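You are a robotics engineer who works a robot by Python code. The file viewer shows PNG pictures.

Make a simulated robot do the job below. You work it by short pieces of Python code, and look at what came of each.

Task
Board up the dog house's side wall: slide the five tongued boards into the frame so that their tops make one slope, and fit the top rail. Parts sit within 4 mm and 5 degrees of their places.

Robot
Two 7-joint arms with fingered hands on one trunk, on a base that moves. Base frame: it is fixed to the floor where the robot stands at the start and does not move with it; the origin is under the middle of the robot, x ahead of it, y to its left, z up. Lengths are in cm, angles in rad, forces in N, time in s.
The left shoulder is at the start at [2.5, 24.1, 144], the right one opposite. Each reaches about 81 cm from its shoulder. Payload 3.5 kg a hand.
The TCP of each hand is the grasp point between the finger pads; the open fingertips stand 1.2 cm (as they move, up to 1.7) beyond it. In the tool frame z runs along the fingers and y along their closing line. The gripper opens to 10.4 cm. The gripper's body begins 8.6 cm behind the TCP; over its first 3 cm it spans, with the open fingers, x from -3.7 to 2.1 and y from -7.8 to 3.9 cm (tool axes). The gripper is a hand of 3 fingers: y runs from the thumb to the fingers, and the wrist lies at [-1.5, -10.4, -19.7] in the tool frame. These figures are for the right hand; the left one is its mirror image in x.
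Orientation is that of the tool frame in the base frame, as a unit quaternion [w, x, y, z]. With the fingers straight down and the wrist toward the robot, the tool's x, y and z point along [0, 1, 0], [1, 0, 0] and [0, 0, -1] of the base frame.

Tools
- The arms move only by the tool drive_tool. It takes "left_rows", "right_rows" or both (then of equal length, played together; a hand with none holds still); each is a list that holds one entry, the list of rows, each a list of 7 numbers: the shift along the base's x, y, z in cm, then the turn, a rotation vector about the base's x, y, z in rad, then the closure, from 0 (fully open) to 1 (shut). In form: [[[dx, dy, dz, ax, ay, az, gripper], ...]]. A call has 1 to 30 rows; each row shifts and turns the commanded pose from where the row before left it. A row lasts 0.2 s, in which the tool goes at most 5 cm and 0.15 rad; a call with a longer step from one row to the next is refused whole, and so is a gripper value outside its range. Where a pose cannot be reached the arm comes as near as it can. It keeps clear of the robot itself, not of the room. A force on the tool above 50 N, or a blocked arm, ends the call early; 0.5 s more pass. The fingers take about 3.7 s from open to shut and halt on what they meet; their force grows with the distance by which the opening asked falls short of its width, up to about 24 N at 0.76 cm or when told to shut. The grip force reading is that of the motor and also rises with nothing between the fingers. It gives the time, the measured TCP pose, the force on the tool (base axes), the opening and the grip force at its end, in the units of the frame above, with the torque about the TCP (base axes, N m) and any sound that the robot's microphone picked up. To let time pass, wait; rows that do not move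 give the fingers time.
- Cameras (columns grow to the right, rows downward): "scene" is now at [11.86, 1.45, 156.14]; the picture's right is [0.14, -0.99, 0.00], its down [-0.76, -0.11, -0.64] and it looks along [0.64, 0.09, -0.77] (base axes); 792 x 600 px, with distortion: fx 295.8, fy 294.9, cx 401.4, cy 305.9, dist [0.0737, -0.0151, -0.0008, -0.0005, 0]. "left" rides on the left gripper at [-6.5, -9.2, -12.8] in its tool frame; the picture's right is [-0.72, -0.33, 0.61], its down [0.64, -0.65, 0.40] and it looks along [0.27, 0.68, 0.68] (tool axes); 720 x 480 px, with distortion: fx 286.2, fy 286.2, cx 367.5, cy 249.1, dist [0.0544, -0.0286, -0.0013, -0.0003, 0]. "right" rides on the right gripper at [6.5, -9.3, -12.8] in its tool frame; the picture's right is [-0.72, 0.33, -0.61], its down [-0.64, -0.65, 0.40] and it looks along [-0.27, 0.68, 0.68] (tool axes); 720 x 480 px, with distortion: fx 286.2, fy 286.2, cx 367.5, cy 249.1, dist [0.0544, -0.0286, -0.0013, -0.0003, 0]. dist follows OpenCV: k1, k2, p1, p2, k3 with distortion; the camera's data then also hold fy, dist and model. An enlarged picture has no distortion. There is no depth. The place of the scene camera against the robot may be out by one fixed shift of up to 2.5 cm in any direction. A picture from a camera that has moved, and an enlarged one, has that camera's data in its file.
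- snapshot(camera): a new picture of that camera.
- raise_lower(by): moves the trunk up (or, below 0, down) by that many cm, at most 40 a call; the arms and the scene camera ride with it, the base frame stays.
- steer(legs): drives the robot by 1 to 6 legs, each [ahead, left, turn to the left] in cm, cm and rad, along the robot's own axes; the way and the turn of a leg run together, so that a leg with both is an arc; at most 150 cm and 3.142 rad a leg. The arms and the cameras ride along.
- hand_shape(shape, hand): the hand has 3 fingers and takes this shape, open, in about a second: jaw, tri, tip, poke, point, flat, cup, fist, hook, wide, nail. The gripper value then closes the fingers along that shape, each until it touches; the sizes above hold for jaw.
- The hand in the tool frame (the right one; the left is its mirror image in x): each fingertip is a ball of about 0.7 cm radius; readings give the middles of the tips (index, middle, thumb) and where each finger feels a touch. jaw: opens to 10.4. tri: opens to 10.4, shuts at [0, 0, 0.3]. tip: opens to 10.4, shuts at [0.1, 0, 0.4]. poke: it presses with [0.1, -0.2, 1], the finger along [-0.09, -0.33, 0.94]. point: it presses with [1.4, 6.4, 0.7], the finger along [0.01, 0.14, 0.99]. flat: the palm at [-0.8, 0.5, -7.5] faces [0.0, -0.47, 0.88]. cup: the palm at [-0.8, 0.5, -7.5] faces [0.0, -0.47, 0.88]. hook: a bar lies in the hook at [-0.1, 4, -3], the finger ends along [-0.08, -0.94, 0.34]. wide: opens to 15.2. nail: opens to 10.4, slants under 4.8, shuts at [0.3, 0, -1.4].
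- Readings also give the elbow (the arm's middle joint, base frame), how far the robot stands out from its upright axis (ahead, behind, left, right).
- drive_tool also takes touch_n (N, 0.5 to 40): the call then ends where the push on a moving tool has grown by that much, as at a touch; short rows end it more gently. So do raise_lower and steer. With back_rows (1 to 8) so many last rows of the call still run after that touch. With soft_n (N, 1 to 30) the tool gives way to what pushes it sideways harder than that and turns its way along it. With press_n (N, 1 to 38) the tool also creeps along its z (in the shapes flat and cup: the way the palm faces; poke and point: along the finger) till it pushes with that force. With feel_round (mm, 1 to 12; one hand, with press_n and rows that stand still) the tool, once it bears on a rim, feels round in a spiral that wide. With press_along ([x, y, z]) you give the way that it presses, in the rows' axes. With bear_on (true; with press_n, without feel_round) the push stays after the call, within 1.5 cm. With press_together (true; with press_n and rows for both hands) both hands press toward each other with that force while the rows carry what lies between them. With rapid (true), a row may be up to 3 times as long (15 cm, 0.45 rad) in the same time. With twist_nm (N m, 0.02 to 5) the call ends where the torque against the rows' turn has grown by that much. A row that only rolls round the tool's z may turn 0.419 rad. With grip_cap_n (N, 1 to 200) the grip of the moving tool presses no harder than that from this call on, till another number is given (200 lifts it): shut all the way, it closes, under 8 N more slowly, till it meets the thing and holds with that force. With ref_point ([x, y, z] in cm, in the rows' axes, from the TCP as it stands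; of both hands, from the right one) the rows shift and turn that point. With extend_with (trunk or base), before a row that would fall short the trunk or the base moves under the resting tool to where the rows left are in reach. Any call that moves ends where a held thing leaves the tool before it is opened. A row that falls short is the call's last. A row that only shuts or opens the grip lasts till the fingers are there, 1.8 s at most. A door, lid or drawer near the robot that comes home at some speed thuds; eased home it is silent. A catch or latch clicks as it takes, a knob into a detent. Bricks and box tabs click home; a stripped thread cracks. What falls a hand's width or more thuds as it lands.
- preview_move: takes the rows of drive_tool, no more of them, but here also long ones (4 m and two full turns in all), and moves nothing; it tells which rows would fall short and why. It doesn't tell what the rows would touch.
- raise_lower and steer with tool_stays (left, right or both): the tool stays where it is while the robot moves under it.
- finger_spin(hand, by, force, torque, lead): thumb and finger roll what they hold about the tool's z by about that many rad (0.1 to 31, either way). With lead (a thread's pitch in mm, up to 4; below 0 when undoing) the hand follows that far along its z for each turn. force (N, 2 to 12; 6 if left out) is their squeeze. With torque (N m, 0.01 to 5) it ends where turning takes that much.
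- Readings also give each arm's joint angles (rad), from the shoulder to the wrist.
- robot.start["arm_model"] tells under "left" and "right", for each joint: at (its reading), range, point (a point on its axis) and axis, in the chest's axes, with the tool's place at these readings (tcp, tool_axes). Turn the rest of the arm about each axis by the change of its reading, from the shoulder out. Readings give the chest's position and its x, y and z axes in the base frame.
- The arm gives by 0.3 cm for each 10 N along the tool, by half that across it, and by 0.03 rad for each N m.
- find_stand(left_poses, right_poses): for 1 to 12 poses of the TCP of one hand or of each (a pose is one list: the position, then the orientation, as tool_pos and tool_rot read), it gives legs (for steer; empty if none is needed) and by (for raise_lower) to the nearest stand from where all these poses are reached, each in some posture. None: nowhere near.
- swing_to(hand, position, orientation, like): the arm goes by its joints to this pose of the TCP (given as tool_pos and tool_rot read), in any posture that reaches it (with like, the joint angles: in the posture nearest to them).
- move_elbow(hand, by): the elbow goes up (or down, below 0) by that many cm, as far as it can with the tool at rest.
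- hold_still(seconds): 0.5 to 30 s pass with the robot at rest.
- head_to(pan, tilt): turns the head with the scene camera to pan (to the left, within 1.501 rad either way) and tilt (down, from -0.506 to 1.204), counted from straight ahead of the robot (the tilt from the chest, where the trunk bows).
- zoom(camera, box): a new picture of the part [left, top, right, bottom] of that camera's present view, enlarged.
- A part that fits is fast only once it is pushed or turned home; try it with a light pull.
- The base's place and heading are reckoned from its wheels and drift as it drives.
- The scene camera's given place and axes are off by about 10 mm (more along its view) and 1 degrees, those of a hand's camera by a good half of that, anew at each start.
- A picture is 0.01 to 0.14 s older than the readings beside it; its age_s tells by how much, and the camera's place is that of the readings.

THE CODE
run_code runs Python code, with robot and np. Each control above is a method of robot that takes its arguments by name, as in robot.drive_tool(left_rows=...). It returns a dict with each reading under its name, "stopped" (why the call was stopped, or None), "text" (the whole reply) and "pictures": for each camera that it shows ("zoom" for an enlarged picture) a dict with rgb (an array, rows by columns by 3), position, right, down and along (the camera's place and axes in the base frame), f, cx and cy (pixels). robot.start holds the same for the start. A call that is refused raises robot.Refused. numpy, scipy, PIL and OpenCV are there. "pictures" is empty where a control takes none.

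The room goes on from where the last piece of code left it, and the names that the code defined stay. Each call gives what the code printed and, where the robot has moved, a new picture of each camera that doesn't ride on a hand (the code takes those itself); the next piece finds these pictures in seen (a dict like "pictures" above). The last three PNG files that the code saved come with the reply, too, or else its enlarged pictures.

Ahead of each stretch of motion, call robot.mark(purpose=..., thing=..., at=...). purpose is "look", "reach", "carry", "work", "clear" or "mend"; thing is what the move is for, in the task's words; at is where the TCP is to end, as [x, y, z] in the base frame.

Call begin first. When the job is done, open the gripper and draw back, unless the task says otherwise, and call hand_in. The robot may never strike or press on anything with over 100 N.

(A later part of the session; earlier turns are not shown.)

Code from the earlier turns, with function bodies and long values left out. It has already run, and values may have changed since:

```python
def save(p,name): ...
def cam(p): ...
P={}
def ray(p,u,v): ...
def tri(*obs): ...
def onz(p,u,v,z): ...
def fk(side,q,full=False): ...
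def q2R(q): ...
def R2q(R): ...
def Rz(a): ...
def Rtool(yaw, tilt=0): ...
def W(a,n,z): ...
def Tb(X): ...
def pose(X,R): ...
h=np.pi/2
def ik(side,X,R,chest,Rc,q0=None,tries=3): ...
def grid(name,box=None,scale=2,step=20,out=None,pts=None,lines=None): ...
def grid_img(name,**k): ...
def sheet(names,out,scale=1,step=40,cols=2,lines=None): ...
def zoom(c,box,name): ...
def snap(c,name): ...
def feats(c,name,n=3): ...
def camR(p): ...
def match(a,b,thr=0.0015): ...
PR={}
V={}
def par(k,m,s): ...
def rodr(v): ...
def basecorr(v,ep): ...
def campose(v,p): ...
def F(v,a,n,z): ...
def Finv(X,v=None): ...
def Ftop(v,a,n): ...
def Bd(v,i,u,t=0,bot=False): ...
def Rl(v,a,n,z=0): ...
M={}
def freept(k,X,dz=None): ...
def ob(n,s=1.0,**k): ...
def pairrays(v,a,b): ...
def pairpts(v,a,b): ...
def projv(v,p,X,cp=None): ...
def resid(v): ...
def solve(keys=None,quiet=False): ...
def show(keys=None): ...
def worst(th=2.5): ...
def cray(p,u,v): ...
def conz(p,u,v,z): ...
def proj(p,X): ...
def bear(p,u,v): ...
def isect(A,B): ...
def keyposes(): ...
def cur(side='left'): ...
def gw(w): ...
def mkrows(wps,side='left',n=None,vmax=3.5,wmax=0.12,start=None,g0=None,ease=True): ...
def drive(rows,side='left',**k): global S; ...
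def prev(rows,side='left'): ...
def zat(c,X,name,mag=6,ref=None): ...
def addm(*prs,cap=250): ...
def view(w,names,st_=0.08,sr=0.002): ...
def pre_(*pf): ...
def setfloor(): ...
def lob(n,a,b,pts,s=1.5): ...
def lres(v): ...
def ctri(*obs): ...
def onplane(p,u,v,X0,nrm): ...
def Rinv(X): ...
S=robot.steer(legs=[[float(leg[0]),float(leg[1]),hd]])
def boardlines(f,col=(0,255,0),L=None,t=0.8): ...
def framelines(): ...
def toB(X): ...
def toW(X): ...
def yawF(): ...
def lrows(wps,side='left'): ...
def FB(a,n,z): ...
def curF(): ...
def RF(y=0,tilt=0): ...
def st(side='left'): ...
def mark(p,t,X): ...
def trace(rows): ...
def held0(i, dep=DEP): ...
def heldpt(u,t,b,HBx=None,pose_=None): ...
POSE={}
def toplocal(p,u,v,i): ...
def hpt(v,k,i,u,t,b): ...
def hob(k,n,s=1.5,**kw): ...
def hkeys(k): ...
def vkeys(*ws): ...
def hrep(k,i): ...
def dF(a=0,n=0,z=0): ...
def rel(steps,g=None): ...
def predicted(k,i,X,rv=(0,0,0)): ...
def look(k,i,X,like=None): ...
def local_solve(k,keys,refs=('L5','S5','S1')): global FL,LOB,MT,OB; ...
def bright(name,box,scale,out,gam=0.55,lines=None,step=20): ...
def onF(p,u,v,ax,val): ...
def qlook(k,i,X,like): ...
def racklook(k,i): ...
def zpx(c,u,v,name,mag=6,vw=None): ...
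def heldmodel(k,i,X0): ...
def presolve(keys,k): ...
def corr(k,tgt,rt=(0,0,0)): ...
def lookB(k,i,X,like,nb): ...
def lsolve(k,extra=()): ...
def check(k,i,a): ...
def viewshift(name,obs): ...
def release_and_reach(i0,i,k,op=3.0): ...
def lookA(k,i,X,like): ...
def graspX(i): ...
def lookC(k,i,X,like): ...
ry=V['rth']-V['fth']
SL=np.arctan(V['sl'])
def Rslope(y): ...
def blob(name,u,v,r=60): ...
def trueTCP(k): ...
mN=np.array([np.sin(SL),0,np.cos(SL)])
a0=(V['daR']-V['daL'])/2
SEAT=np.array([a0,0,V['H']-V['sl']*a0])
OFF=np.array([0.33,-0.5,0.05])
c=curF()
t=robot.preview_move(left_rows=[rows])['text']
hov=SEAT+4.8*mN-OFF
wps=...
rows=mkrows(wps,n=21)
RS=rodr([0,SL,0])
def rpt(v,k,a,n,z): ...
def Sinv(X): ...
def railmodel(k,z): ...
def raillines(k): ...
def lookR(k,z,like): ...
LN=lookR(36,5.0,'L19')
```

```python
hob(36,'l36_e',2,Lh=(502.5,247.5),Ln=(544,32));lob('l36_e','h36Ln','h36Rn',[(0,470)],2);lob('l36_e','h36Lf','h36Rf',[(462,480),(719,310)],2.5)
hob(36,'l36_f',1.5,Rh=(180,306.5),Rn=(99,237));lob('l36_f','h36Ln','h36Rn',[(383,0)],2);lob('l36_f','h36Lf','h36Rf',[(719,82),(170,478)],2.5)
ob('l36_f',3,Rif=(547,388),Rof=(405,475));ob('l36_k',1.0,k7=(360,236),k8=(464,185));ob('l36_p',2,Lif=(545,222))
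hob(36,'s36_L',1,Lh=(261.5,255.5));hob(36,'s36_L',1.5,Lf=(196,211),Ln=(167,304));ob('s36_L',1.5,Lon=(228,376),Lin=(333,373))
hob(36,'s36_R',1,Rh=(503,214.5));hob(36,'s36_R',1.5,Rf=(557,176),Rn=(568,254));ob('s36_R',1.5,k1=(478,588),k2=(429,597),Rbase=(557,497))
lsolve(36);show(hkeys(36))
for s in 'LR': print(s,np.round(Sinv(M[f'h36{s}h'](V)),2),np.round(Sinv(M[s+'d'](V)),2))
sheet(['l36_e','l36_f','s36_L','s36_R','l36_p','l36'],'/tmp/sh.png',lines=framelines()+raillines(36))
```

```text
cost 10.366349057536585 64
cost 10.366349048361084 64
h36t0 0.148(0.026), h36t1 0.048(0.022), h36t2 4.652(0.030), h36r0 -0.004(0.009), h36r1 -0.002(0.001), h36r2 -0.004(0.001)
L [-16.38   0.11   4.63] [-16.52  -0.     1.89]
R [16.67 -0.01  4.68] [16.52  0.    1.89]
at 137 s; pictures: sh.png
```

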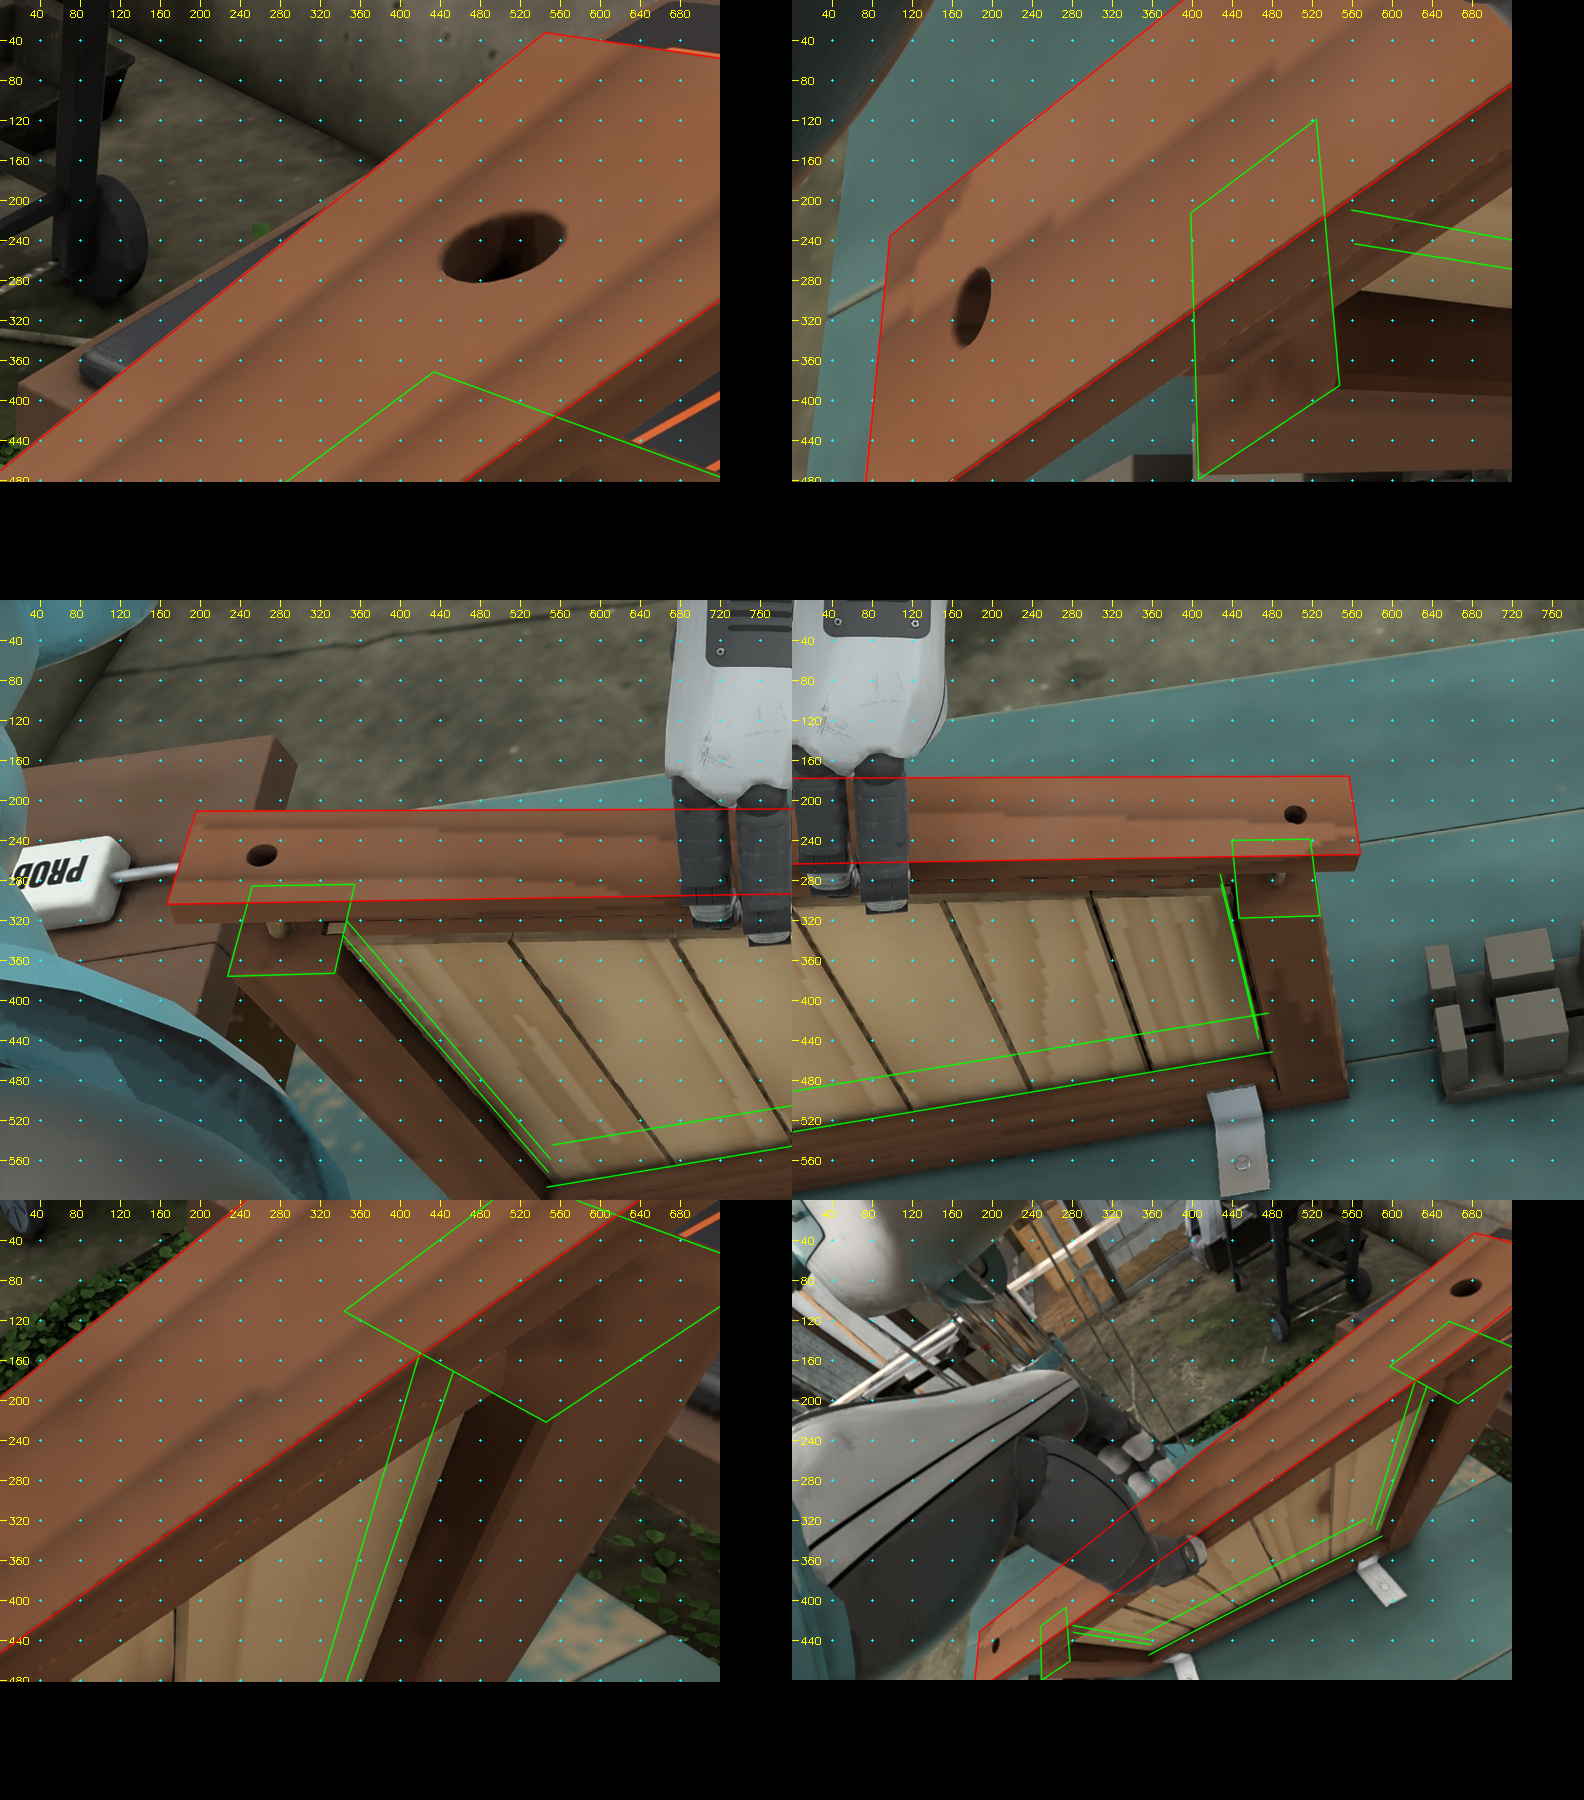

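```python
d=RS@np.array([-0.148,-0.048,-1.3]);r=RS@np.array([0.003,0.002,0.004])
print(np.round(d,3),np.round(r,4),np.round(RS,3))
X0=cur()[0]
mark('carry','top rail',X0+dF(*(RS@np.array([-0.148,-0.048,-3.45]))))
drive(rel([(*d,tuple(r),3)]),touch_n=3)
L=lookR(37,3.35,'L36')
sheet(['l37_e','l37_f','s37_L','s37_R','l37_p','l37_k'],'/tmp/sh.png',lines=L)
```

```text
[-0.459 -0.048 -1.225] [0.004 0.002 0.003] [[ 0.97   0.     0.243]
 [ 0.     1.     0.   ]
 [-0.243  0.     0.97 ]]
t 138.1 stop None | F [ 0.3   0.56 25.5 ] yaw -3.138 z [-0.243 -0.003 -0.97 ] | f(a,n,z) [ 0.5 -0.5 -1.7] tq [-0.03 -0.01  0.01] w 3.45 gf 11.7 q [0.337, 1.075, -0.668, 1.115, 1.52, -1.749, -2.354]
    left_touch [[-0.66, 1.92, 0.43], [1.12, 1.87, 0.46], [0.14, -2.05, 0.36]]
at 138 s; pictures: scene, sh.png
```

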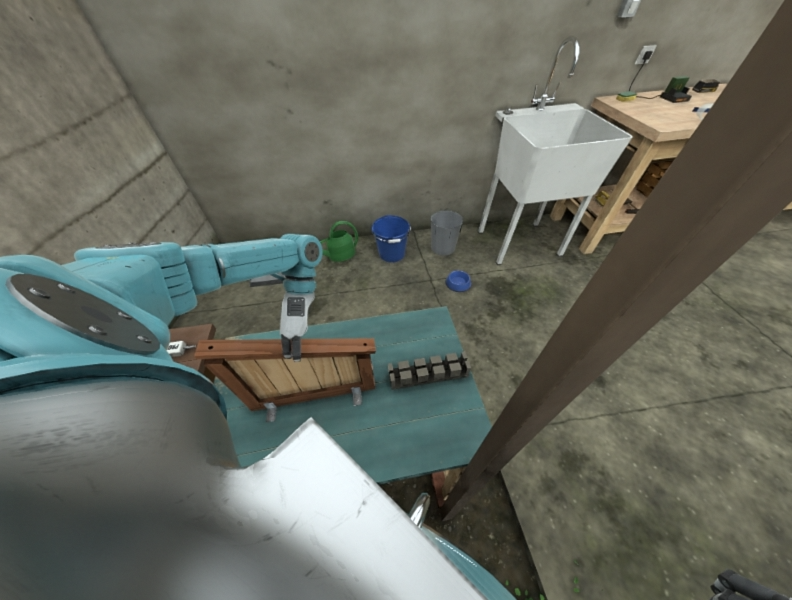

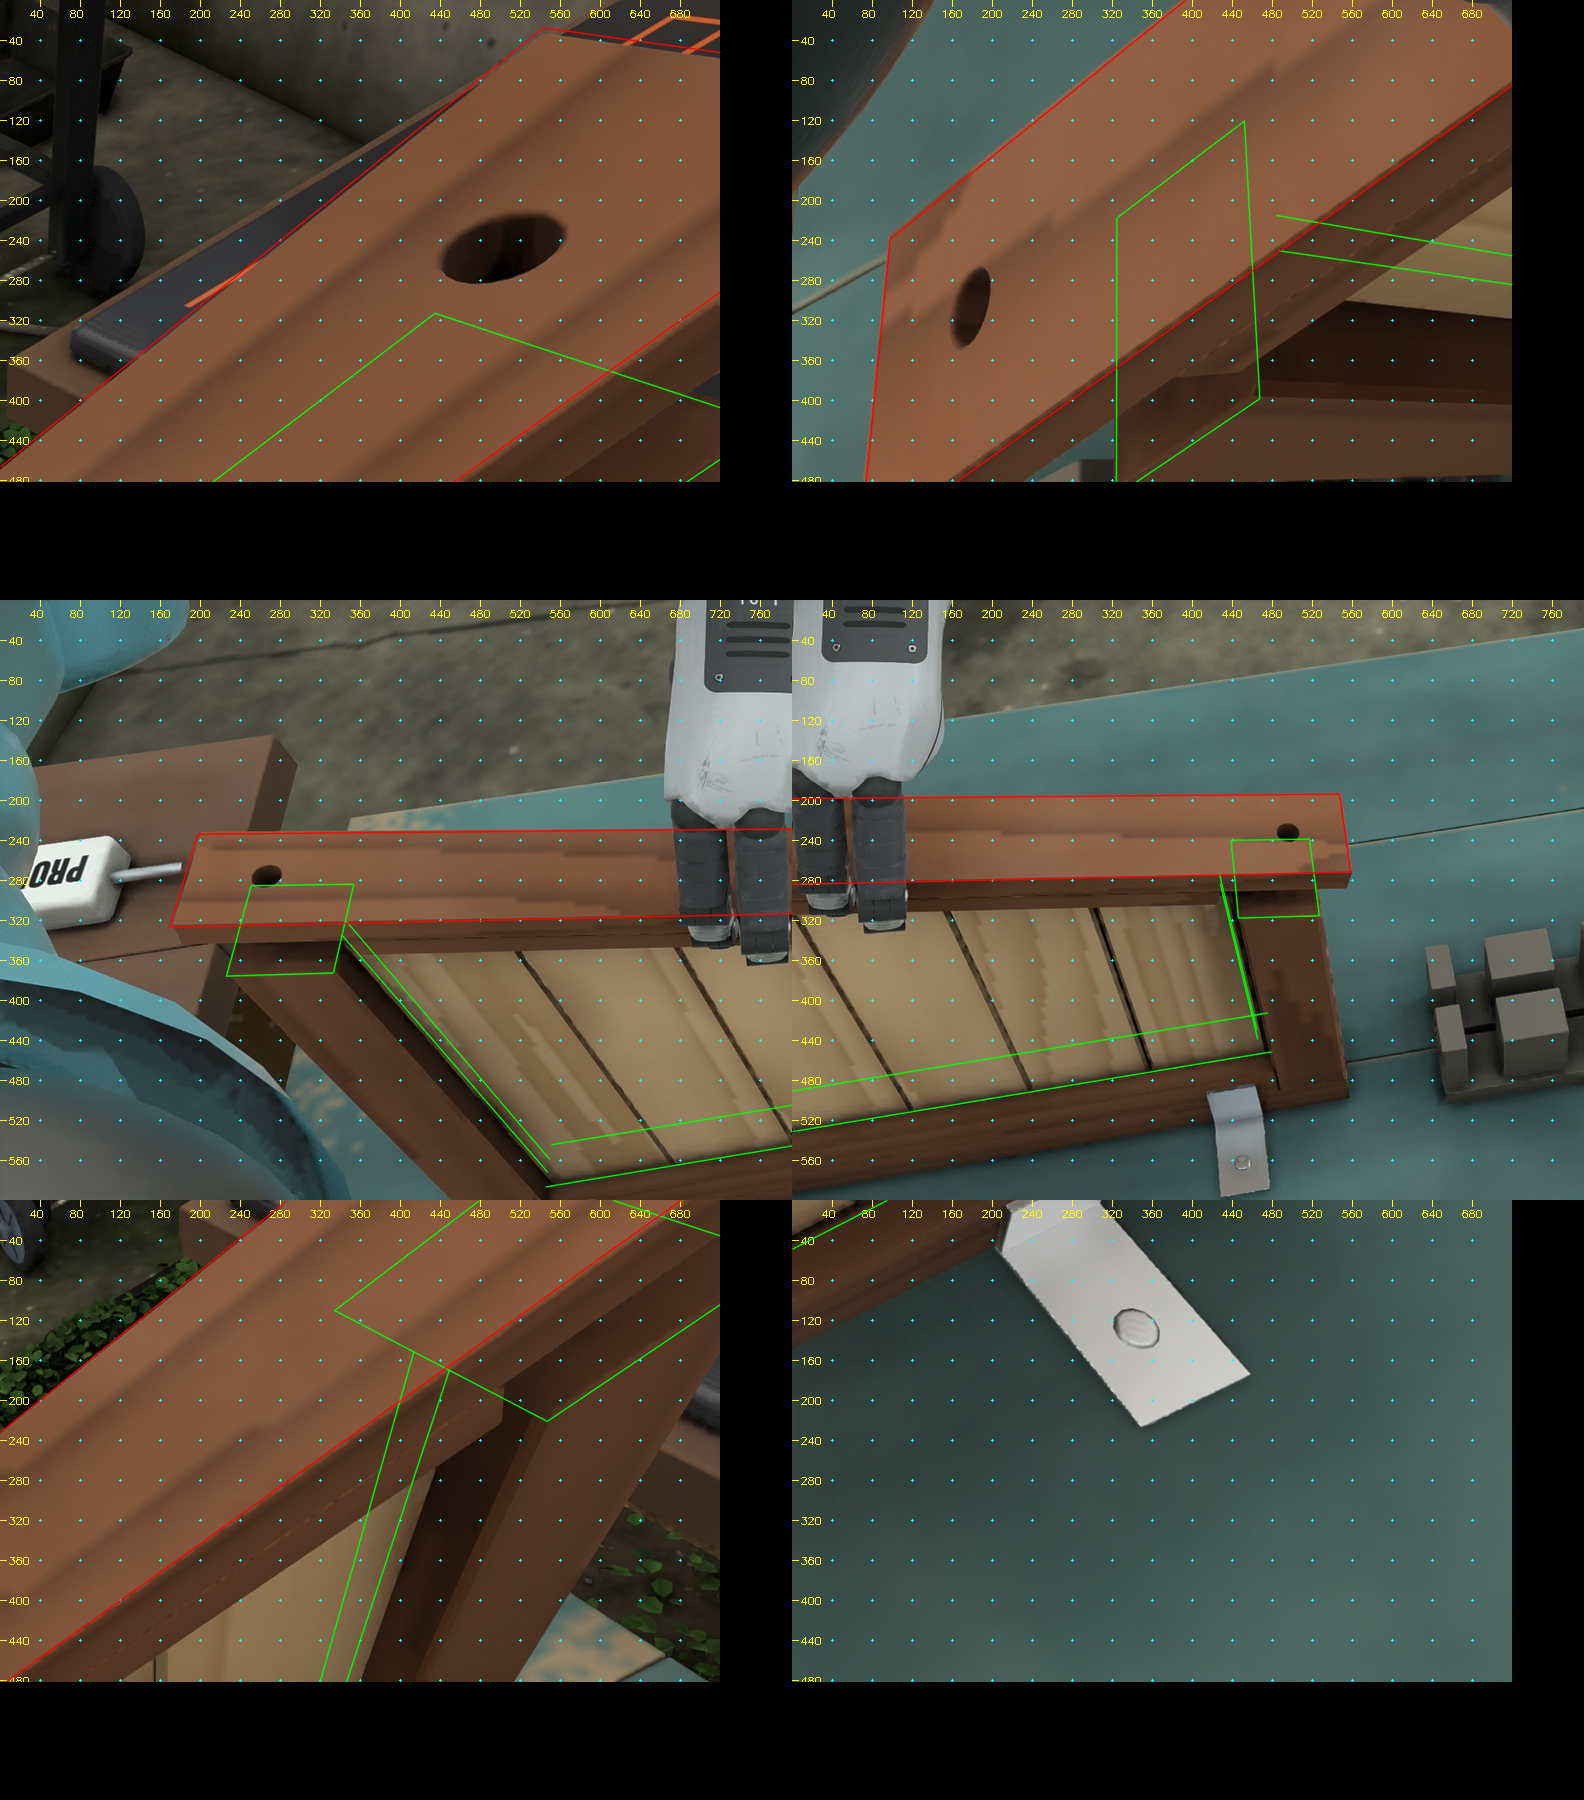

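```python
bl={nm:blob(nm,u,v,70 if nm[0]=='l' else 25) for nm,(u,v) in dict(l37_e=(504,247),l37_f=(180,307),s37_L=(266,275),s37_R=(496,233)).items()};print({k:np.round(v,1) for k,v in bl.items()})
hob(37,'l37_e',2,Lh=bl['l37_e'],Ln=(544,33));lob('l37_e','h37Ln','h37Rn',[(0,470.5)],2);lob('l37_e','h37Lf','h37Rf',[(462,480),(719,310)],2.5)
hob(37,'l37_f',1.5,Rh=bl['l37_f'],Rn=(98,237));lob('l37_f','h37Ln','h37Rn',[(383,0)],2);lob('l37_f','h37Lf','h37Rf',[(719,82),(170,478)],2.5)
ob('l37_k',1.0,k7=(348,226),k8=(457,174));ob('l37_p',2,Lif=(546,222))
hob(37,'s37_L',1,Lh=bl['s37_L']);ob('s37_L',1.5,Lon=(228,376),Lin=(333,373))
hob(37,'s37_R',1,Rh=bl['s37_R']);ob('s37_R',1.5,k1=(478,588),k2=(429,597),Rbase=(557,497))
lsolve(37);show(hkeys(37))
for s in 'LR': print(s,np.round(Sinv(M[f'h37{s}h'](V)),2),np.round(Sinv(M[s+'d'](V)),2))
```

```text
{'l37_e': array([502. , 248.6]), 'l37_f': array([179.2, 306.4]), 's37_L': array([266.3, 276.3]), 's37_R': array([495.6, 232.4])}
cost 8.64358782817062 52
cost 8.643587827299688 52
h37t0 0.061(0.030), h37t1 0.040(0.031), h37t2 3.383(0.047), h37r0 -0.000(0.010), h37r1 -0.001(0.001), h37r2 -0.002(0.002)
L [-16.46   0.07   3.37] [-16.52  -0.     1.89]
R [16.59  0.01  3.39] [16.52  0.    1.89]
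at 138 s; pictures: none, as the robot has not moved
```

```python
Xh=np.array(curF()[0]) if isinstance(curF(),tuple) else np.array(curF())
print(Xh)
d1=RS@np.array([-0.05,-0.04,-0.3]);d2=RS@np.array([0,0,-2.1])
drive(rel([(*d1,tuple(RS@np.array([0,0.0005,0.001])),1),(*d2,None,8)]),touch_n=6)
Xn=np.array(curF()[0]) if isinstance(curF(),tuple) else np.array(curF())
dd=RS.T@(Xn-Xh);print('moved',np.round(dd,2),'rail top',round(3.383+dd[2],2)); print(S['text'][-600:])
L=lookR(38,3.383+dd[2],'L37')
sheet(['l38_e','l38_f','s38_L','s38_R','l38_p','l38_k'],'/tmp/sh.png',lines=L)
```

```text
[ 0.296  0.558 25.496]
t 140.8 stop stopped in row 9 (left hand): the force on the tool changed by as much as was asked; the commanded pose now lies on the row's line, as far along as the tool got | F [-0.21  0.46 23.46] yaw -3.138 z [-0.243 -0.003 -0.97 ] | f(a,n,z) [-0.8 -0.4  1.1] tq [-0.03 -0.02 -0.02] w 3.44 gf 11.4 q [0.346, 1.031, -0.684, 1.031, 1.487, -1.723, -2.407]
    left_touch [[-0.62, 1.9, 0.43], [1.21, 1.92, 0.34], [0.01, -2.06, 0.3]]
    stopped in row 9 (left hand) the force on the tool changed by as much as was asked; the commanded pose now lies on the row's line, as far along as the tool got
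moved [ 0.01 -0.1  -2.1 ] rail top 1.28
.154, 0.946, -0.232, 2.021, 1.251, -0.998, -0.742]
right_elbow: [5.79, -62.39, 125.26]
left joints allow a turn about the tool's z of: [1.047, -2.269]
trunk travel left (down, up): [-53.3, 22.1]
robot x, y, heading: [11.11, -14.78, -0.152]
stands out: [39.1, 24.0, 64.1, 55.8]
chest position: [11.73, -14.67, 143.88]
chest axes: [[0.9883, -0.1518, -0.0149], [0.1518, 0.9884, 0.0001], [0.0147, -0.0024, 0.9999]]
head pan, tilt: [0.7, 0.871]
stopped in row 9 (left hand): the force on the tool changed by as much as was asked; the commanded pose now lies on the row's line, as far along as the tool got
at 141 s; pictures: scene, sh.png
```

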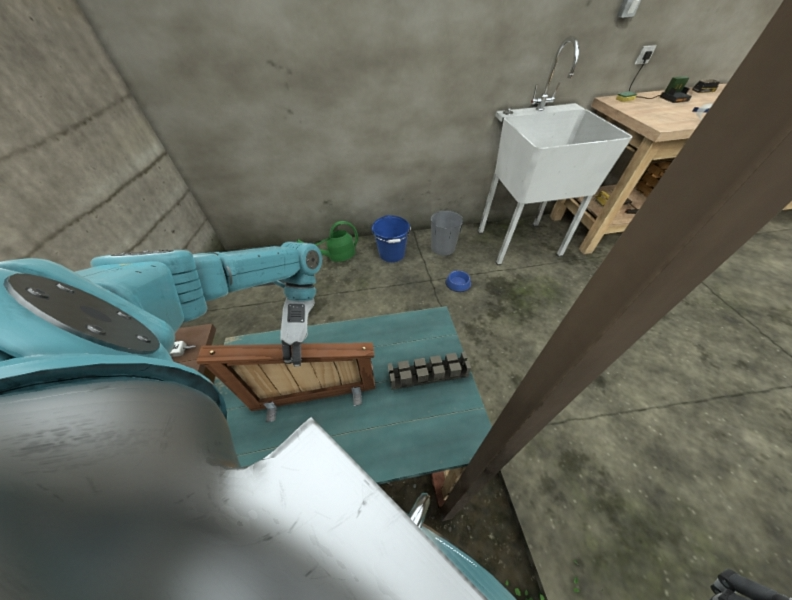

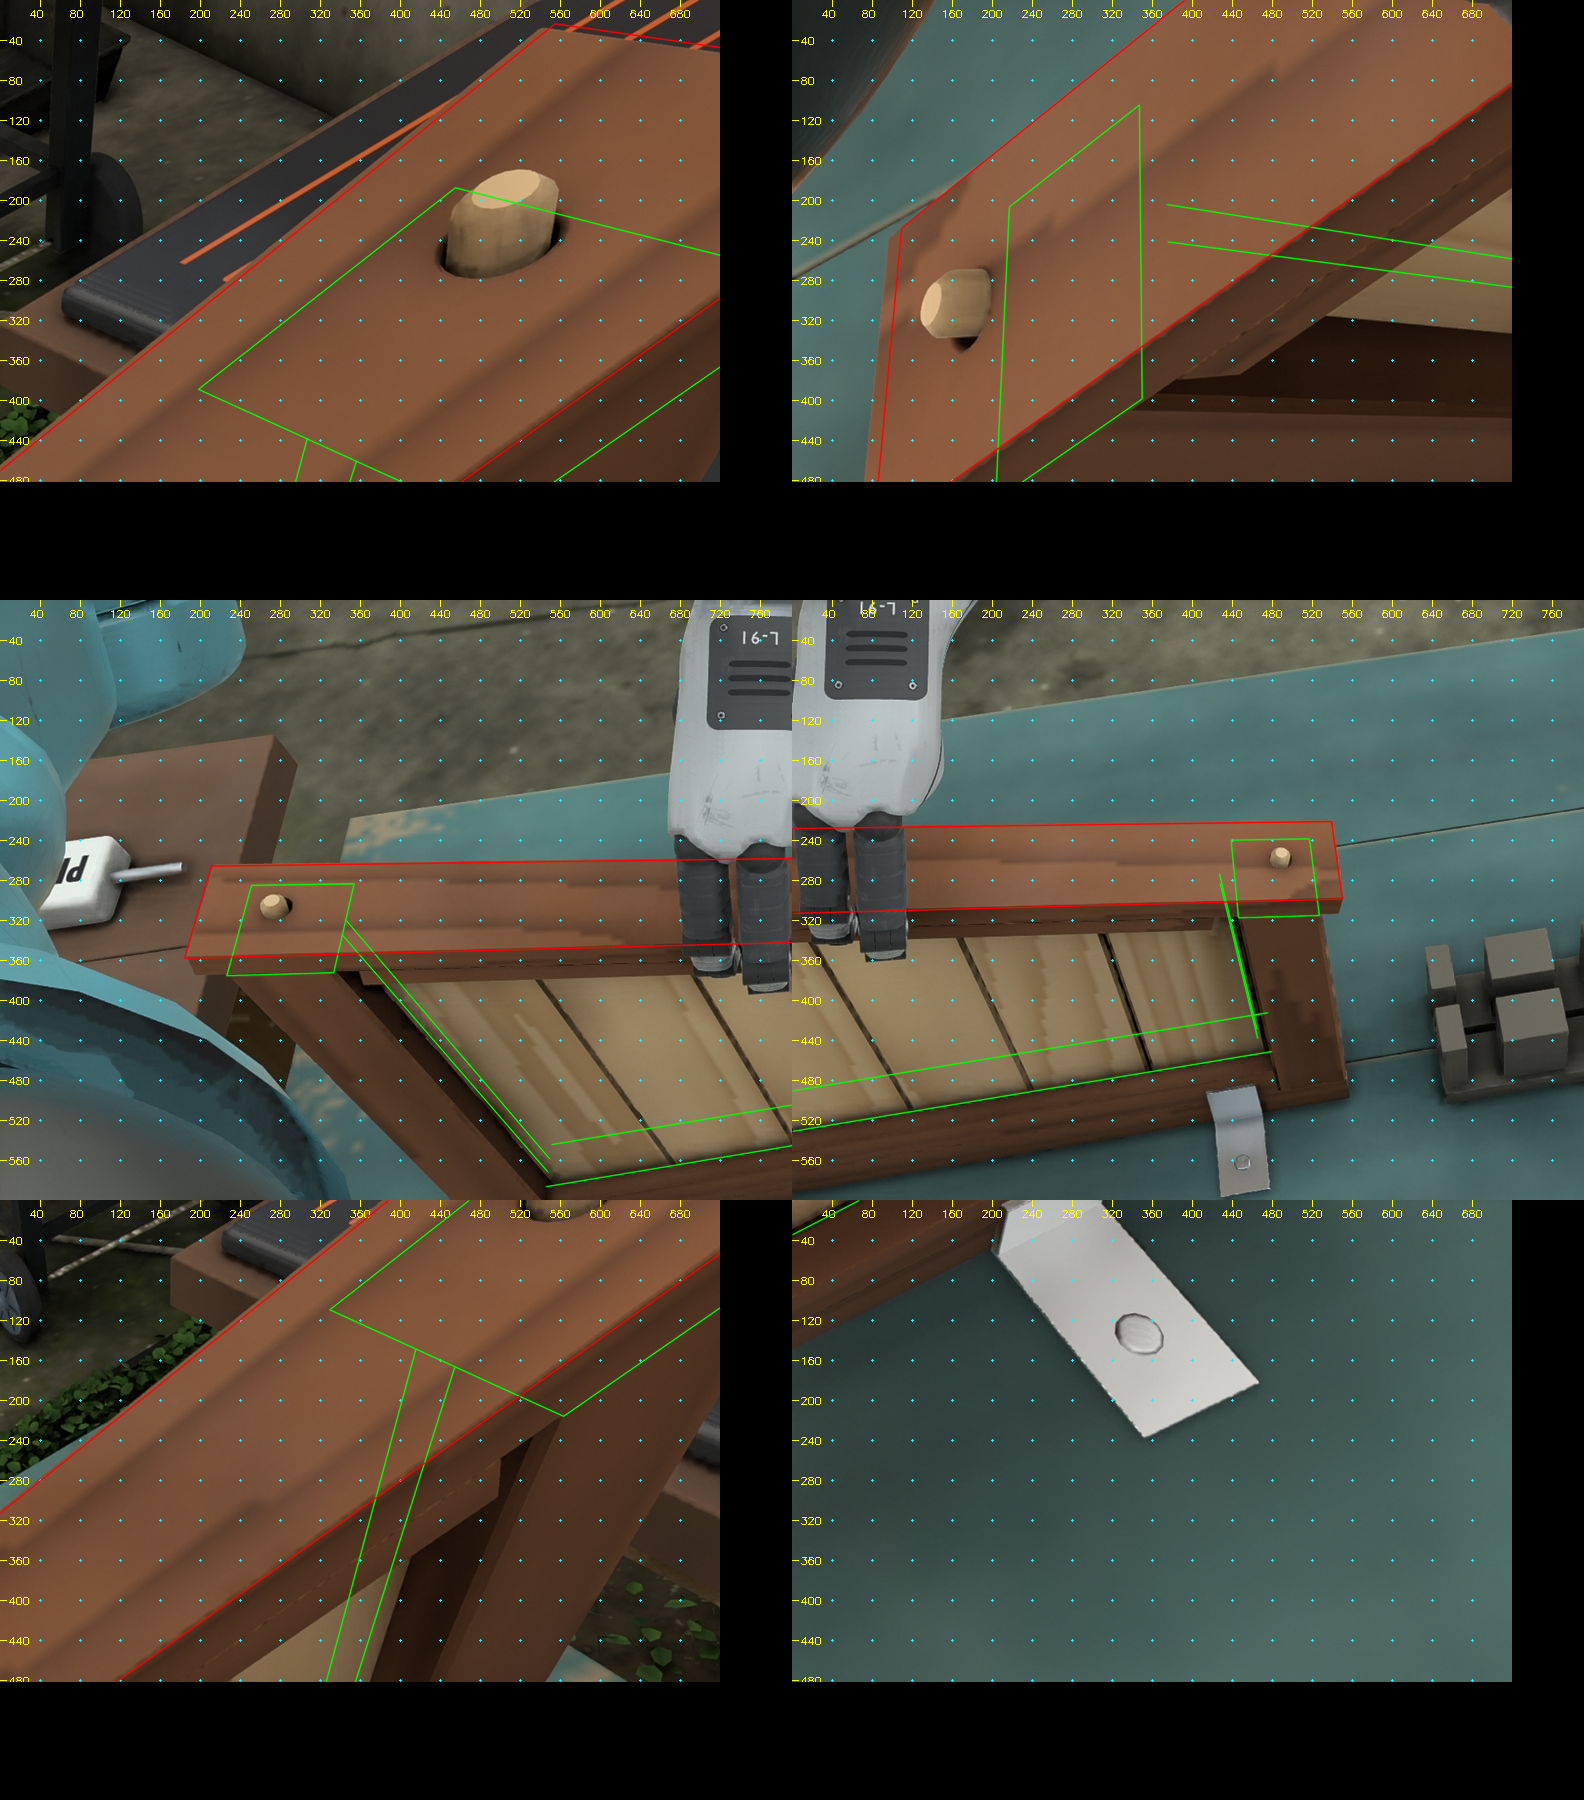

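```python
bright('s38_L',(170,270,410,420),5,'/tmp/b1.png',0.55)
bright('s38_R',(380,220,580,350),6,'/tmp/b2.png',0.55)
zat('left',Ftop(V,-14.2,2),'l38_g',6,'l38')
bright('l38_g',(0,0,720,480),1.6,'/tmp/b3.png',0.5)
```

```text
at 141 s; pictures: b1.png, b2.png, b3.png
```

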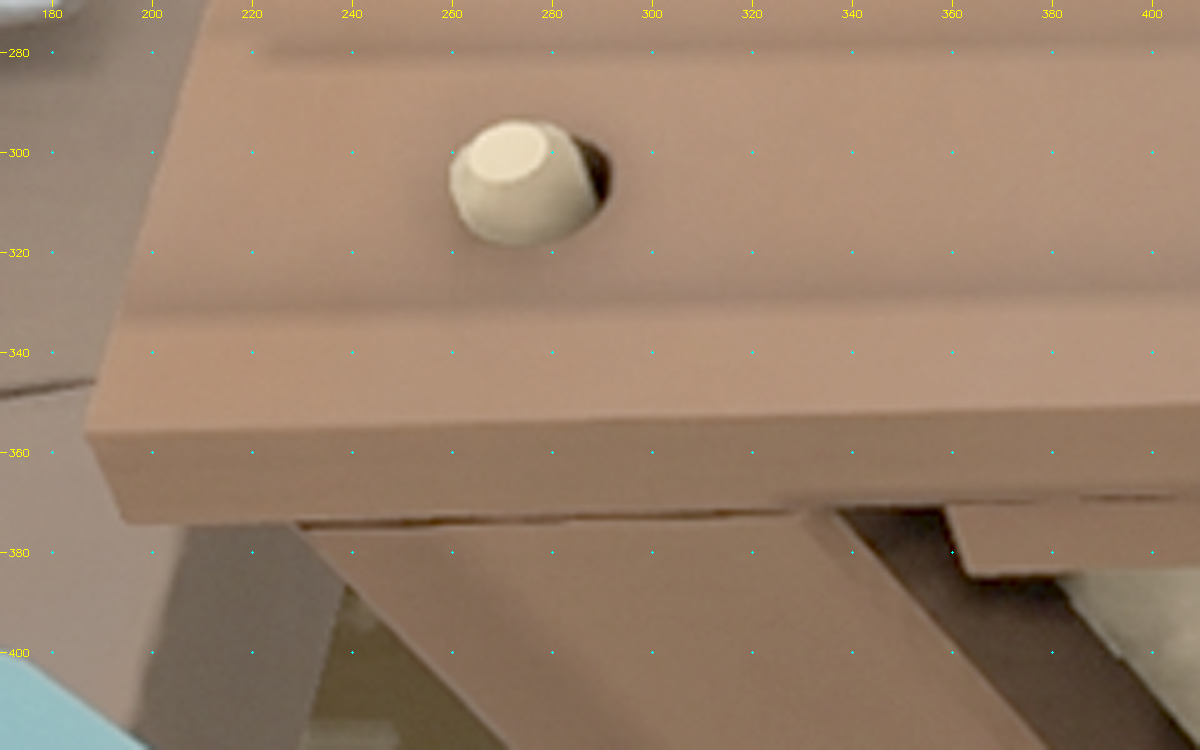

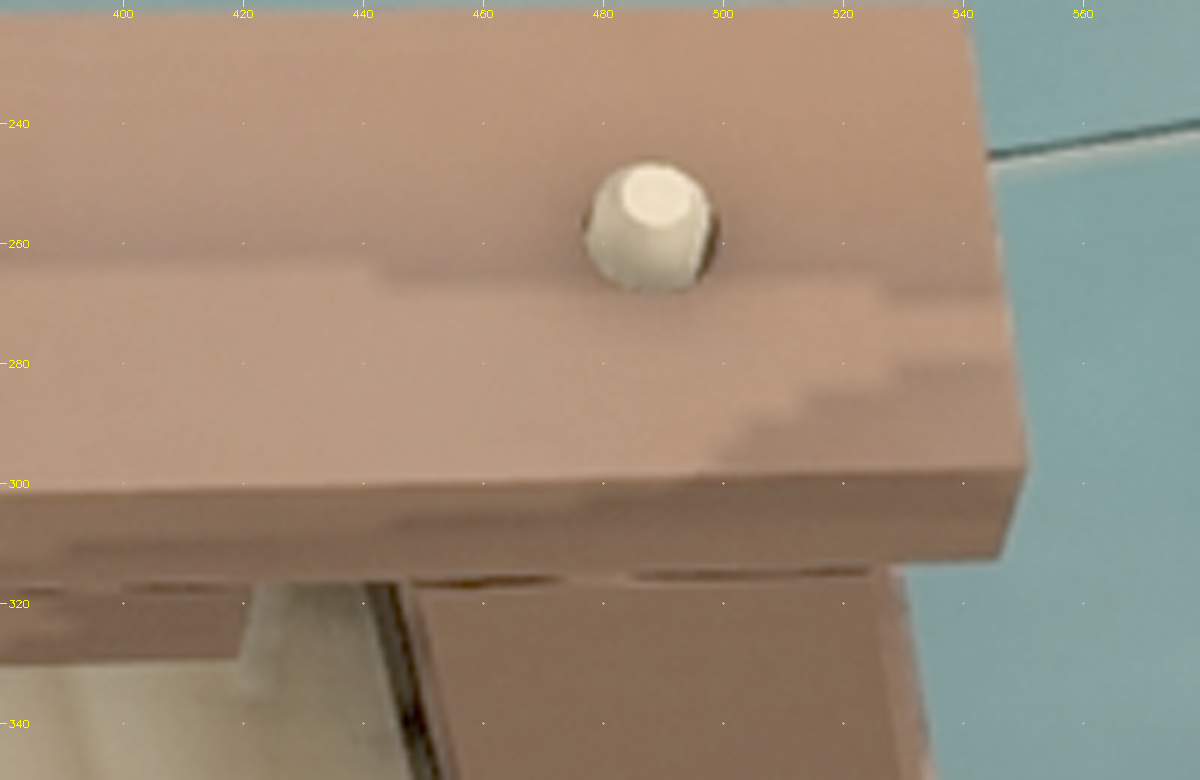

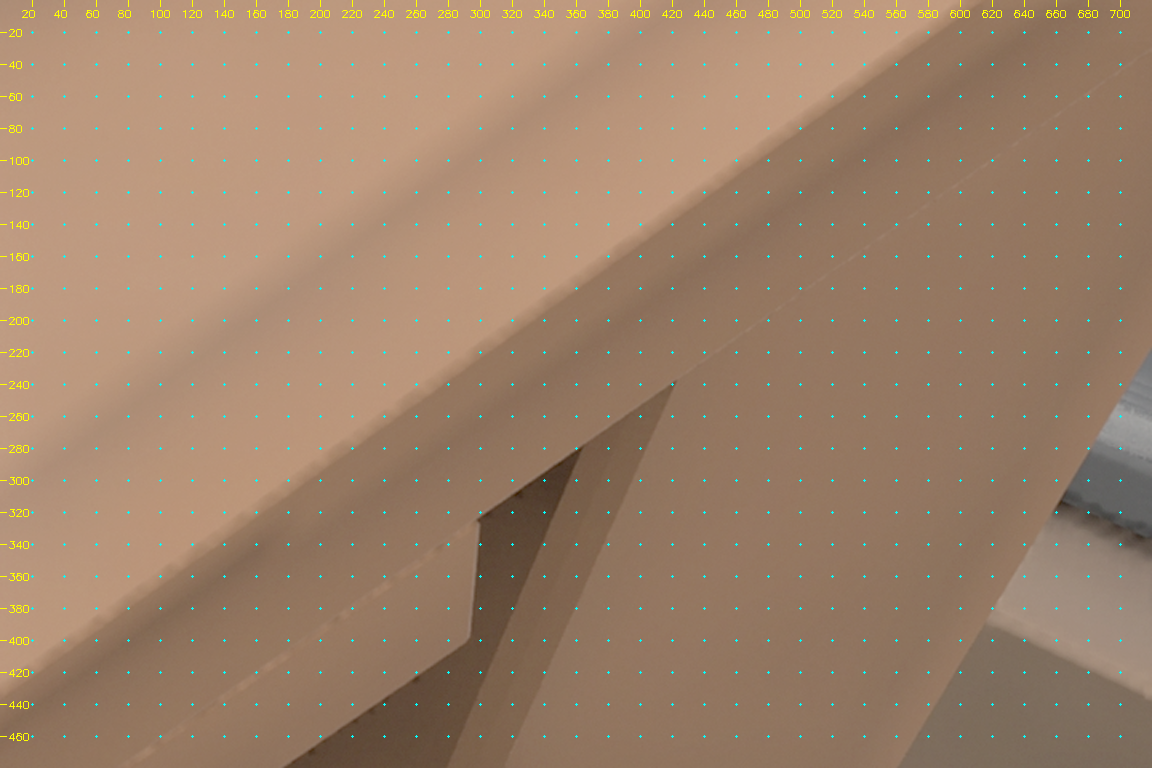

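```python
Xa=np.array(curF()[0]) if isinstance(curF(),tuple) else np.array(curF())
mark('work','top rail',cur()[0])
drive([[0,0,0,0,0,0,1.0]]*4,press_n=12)
Xb=np.array(curF()[0]) if isinstance(curF(),tuple) else np.array(curF())
print('sank',np.round(RS.T@(Xb-Xa),2)); print(S['text'][:1500])
L=lookR(39,1.2,'L37')
sheet(['l39_e','l39_f','s39_L','s39_R'],'/tmp/sh.png',lines=None)
```

```text
t 141.8 stop None | F [-0.23  0.54 23.3 ] yaw -3.139 z [-0.245 -0.002 -0.969] | f(a,n,z) [ 0.6 -0.5  7.3] tq [-0.03 -0.   -0.06] w 3.49 gf 11.9 q [0.349, 1.025, -0.686, 1.019, 1.482, -1.723, -2.414]
    left_touch [[-0.68, 1.89, 0.42], [1.24, 1.93, 0.51], [-0.04, -2.08, 0.36]]
sank [ 0.02  0.08 -0.16]
time_s: 141.8
left_tool_pos: [40.66, 33.52, 95.52]
left_tool_rot: [-0.05, 0.906, -0.406, -0.113]
left_wrist_force: [1.3, -1.3, 9.8]
left_mean force: [0.02, -0.83, 7.34]
left_ft_torque: [-0.02, 0.02, -0.06]
left_gripper_width: 3.49
left_grasp_force: 11.9
left_shape: jaw
left_fingertips: [[-0.57, 2.41, 0.41], [1.13, 2.42, 0.43], [-0.09, -2.56, 0.3]]
left_touch: [[-0.68, 1.89, 0.42], [1.24, 1.93, 0.51], [-0.04, -2.08, 0.36]]
left_joint angles: [0.349, 1.025, -0.686, 1.019, 1.482, -1.723, -2.414]
left_elbow: [28.8, 32.39, 128.45]
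right_tool_pos: [37.63, -45.86, 102.03]
right_tool_rot: [0.0, 0.306, 0.952, 0.0]
right_wrist_force: [-0.3, 0.9, 0.1]
right_mean force: [0.06, -0.03, -0.09]
right_ft_torque: [0.0, 0.01, -0.03]
right_gripper_width: 4.13
right_grasp_force: 0.0
right_shape: jaw
right_fingertips: [[0.62, 2.78, 0.38], [-1.06, 2.87, 0.38], [0.04, -2.82, 0.27]]
right_joint angles: [-0.154, 0.946, -0.232, 2.021, 1.251, -0.998, -0.742]
right_elbow: [5.79, -62.39, 125.26]
left joints allow a turn about the tool's z of: [0.873, -2.269]
trunk travel left (down, up): [-53.3, 22.1]
robot x, y, heading: [11.11, -14.78, -0.152]
stands out: [39.1, 24.0, 64.1, 55.9]
chest position: [11.62, -14.78, 143.9]
chest axes: [[0.9883, -0.1518, -0.0147], [0.1518, 0.9884, 0.0008], [0.0144, -0.003, 0.9999]]
head pan, tilt: [0.7, 0.871]
at 142 s; pictures: scene, sh.png
```

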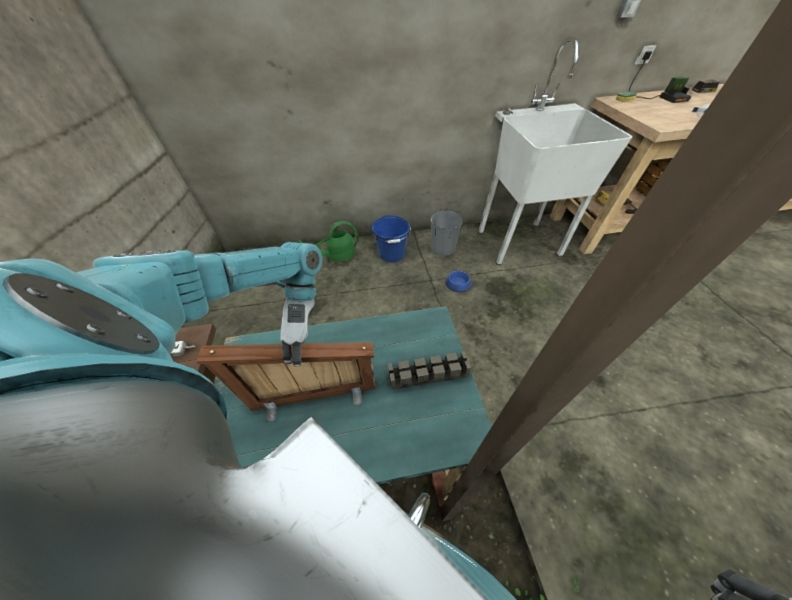

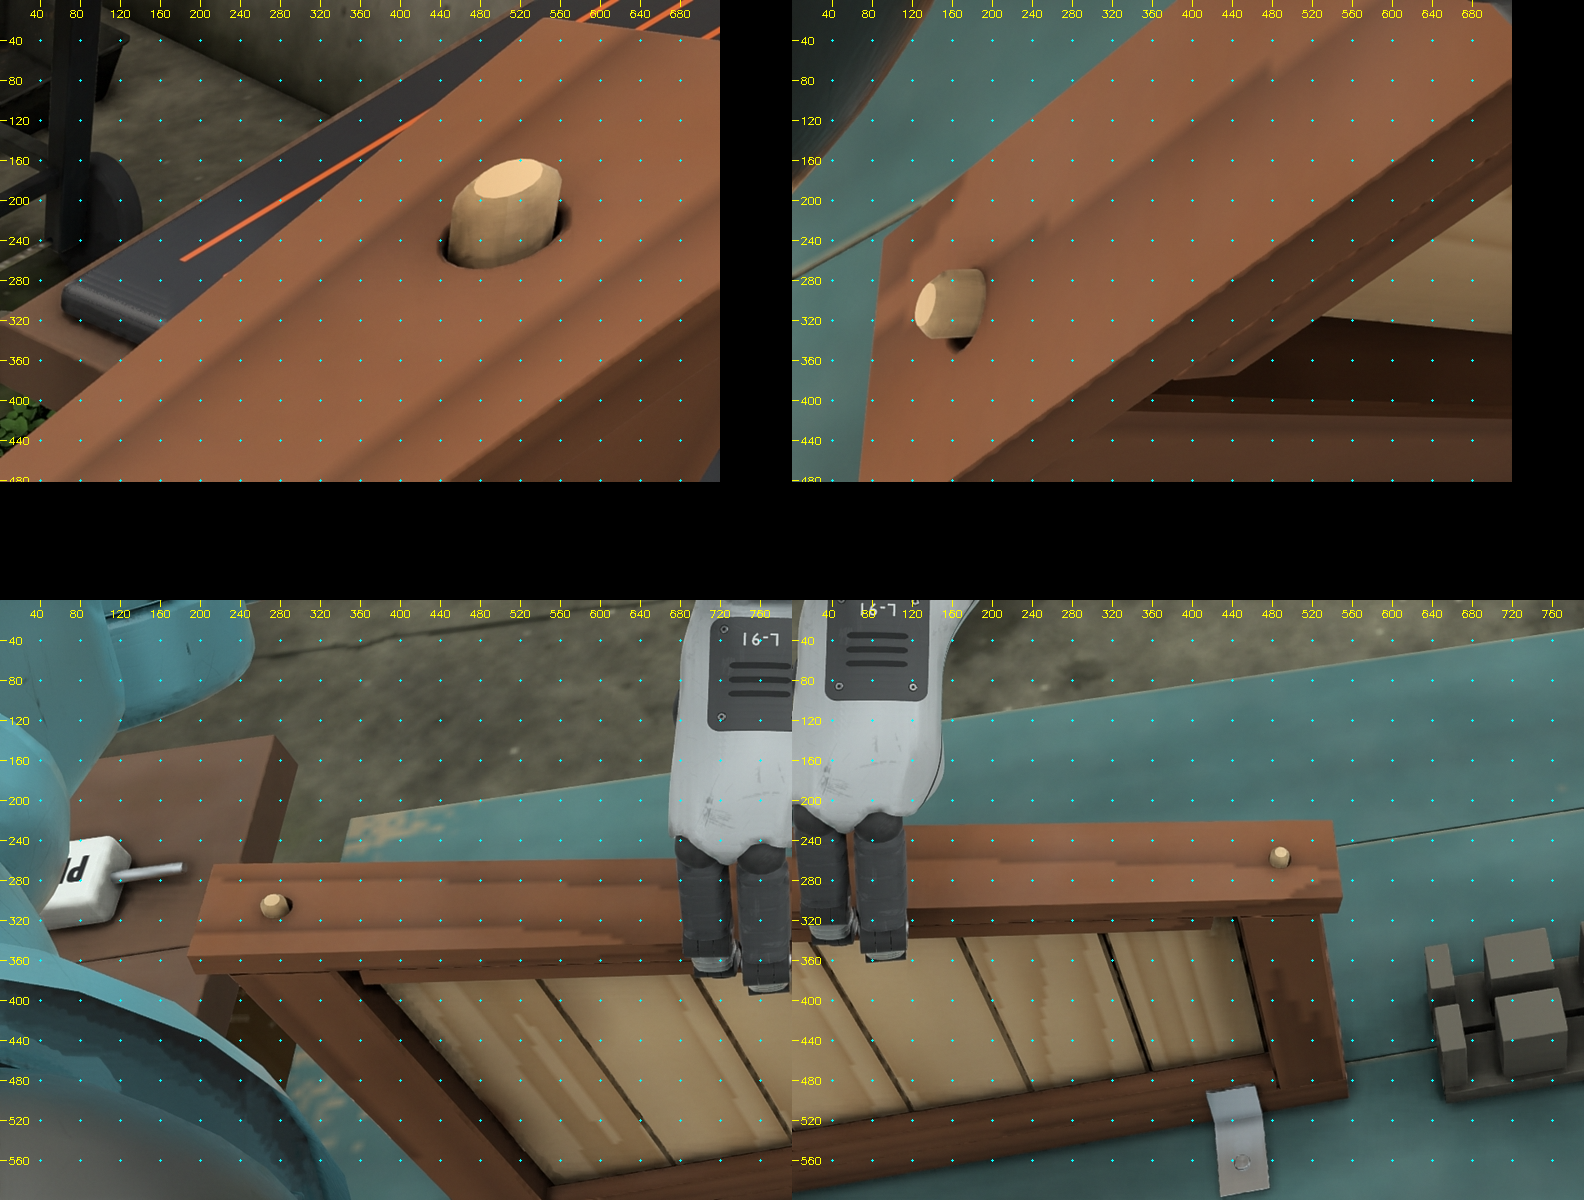

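```python
print(gw(6.0))
g1=gw(6.0)
rows=[[0,0,0,0,0,0,float(g1)]]
ds=[0.8,1.6,2.4,2.8,2.6,1.8,1.0]
for i,s in enumerate(ds):
    rows.append([*map(float,dF(*(mN*s))),0,0,0,float(max(0,g1*(1-(i+1)/len(ds))))])
print(np.round(rows,2))
print(robot.preview_move(left_rows=[rows])['text'][:900])
print([j['range'] for j in robot.start['arm_model']['left']['joints']] if 'joints' in robot.start['arm_model']['left'] else robot.start['arm_model']['left'].keys())
```

```text
0.42307692307692313
[[ 0.    0.    0.    0.    0.    0.    0.42]
 [ 0.13 -0.15  0.78  0.    0.    0.    0.36]
 [ 0.26 -0.29  1.55  0.    0.    0.    0.3 ]
 [ 0.39 -0.44  2.33  0.    0.    0.    0.24]
 [ 0.45 -0.51  2.72  0.    0.    0.    0.18]
 [ 0.42 -0.47  2.52  0.    0.    0.    0.12]
 [ 0.29 -0.33  1.75  0.    0.    0.    0.06]
 [ 0.16 -0.18  0.97  0.    0.    0.    0.  ]]
every row is in reach
left fingertips at the last pose, as now bent (base frame): [[40.4, 30.2, 107.5], [41.6, 28.9, 107.1], [44.5, 33.1, 107.5]]
dict_keys(['at', 'range', 'point', 'axis', 'slides', 'tcp', 'tool_axes'])
at 142 s; pictures: scene
```

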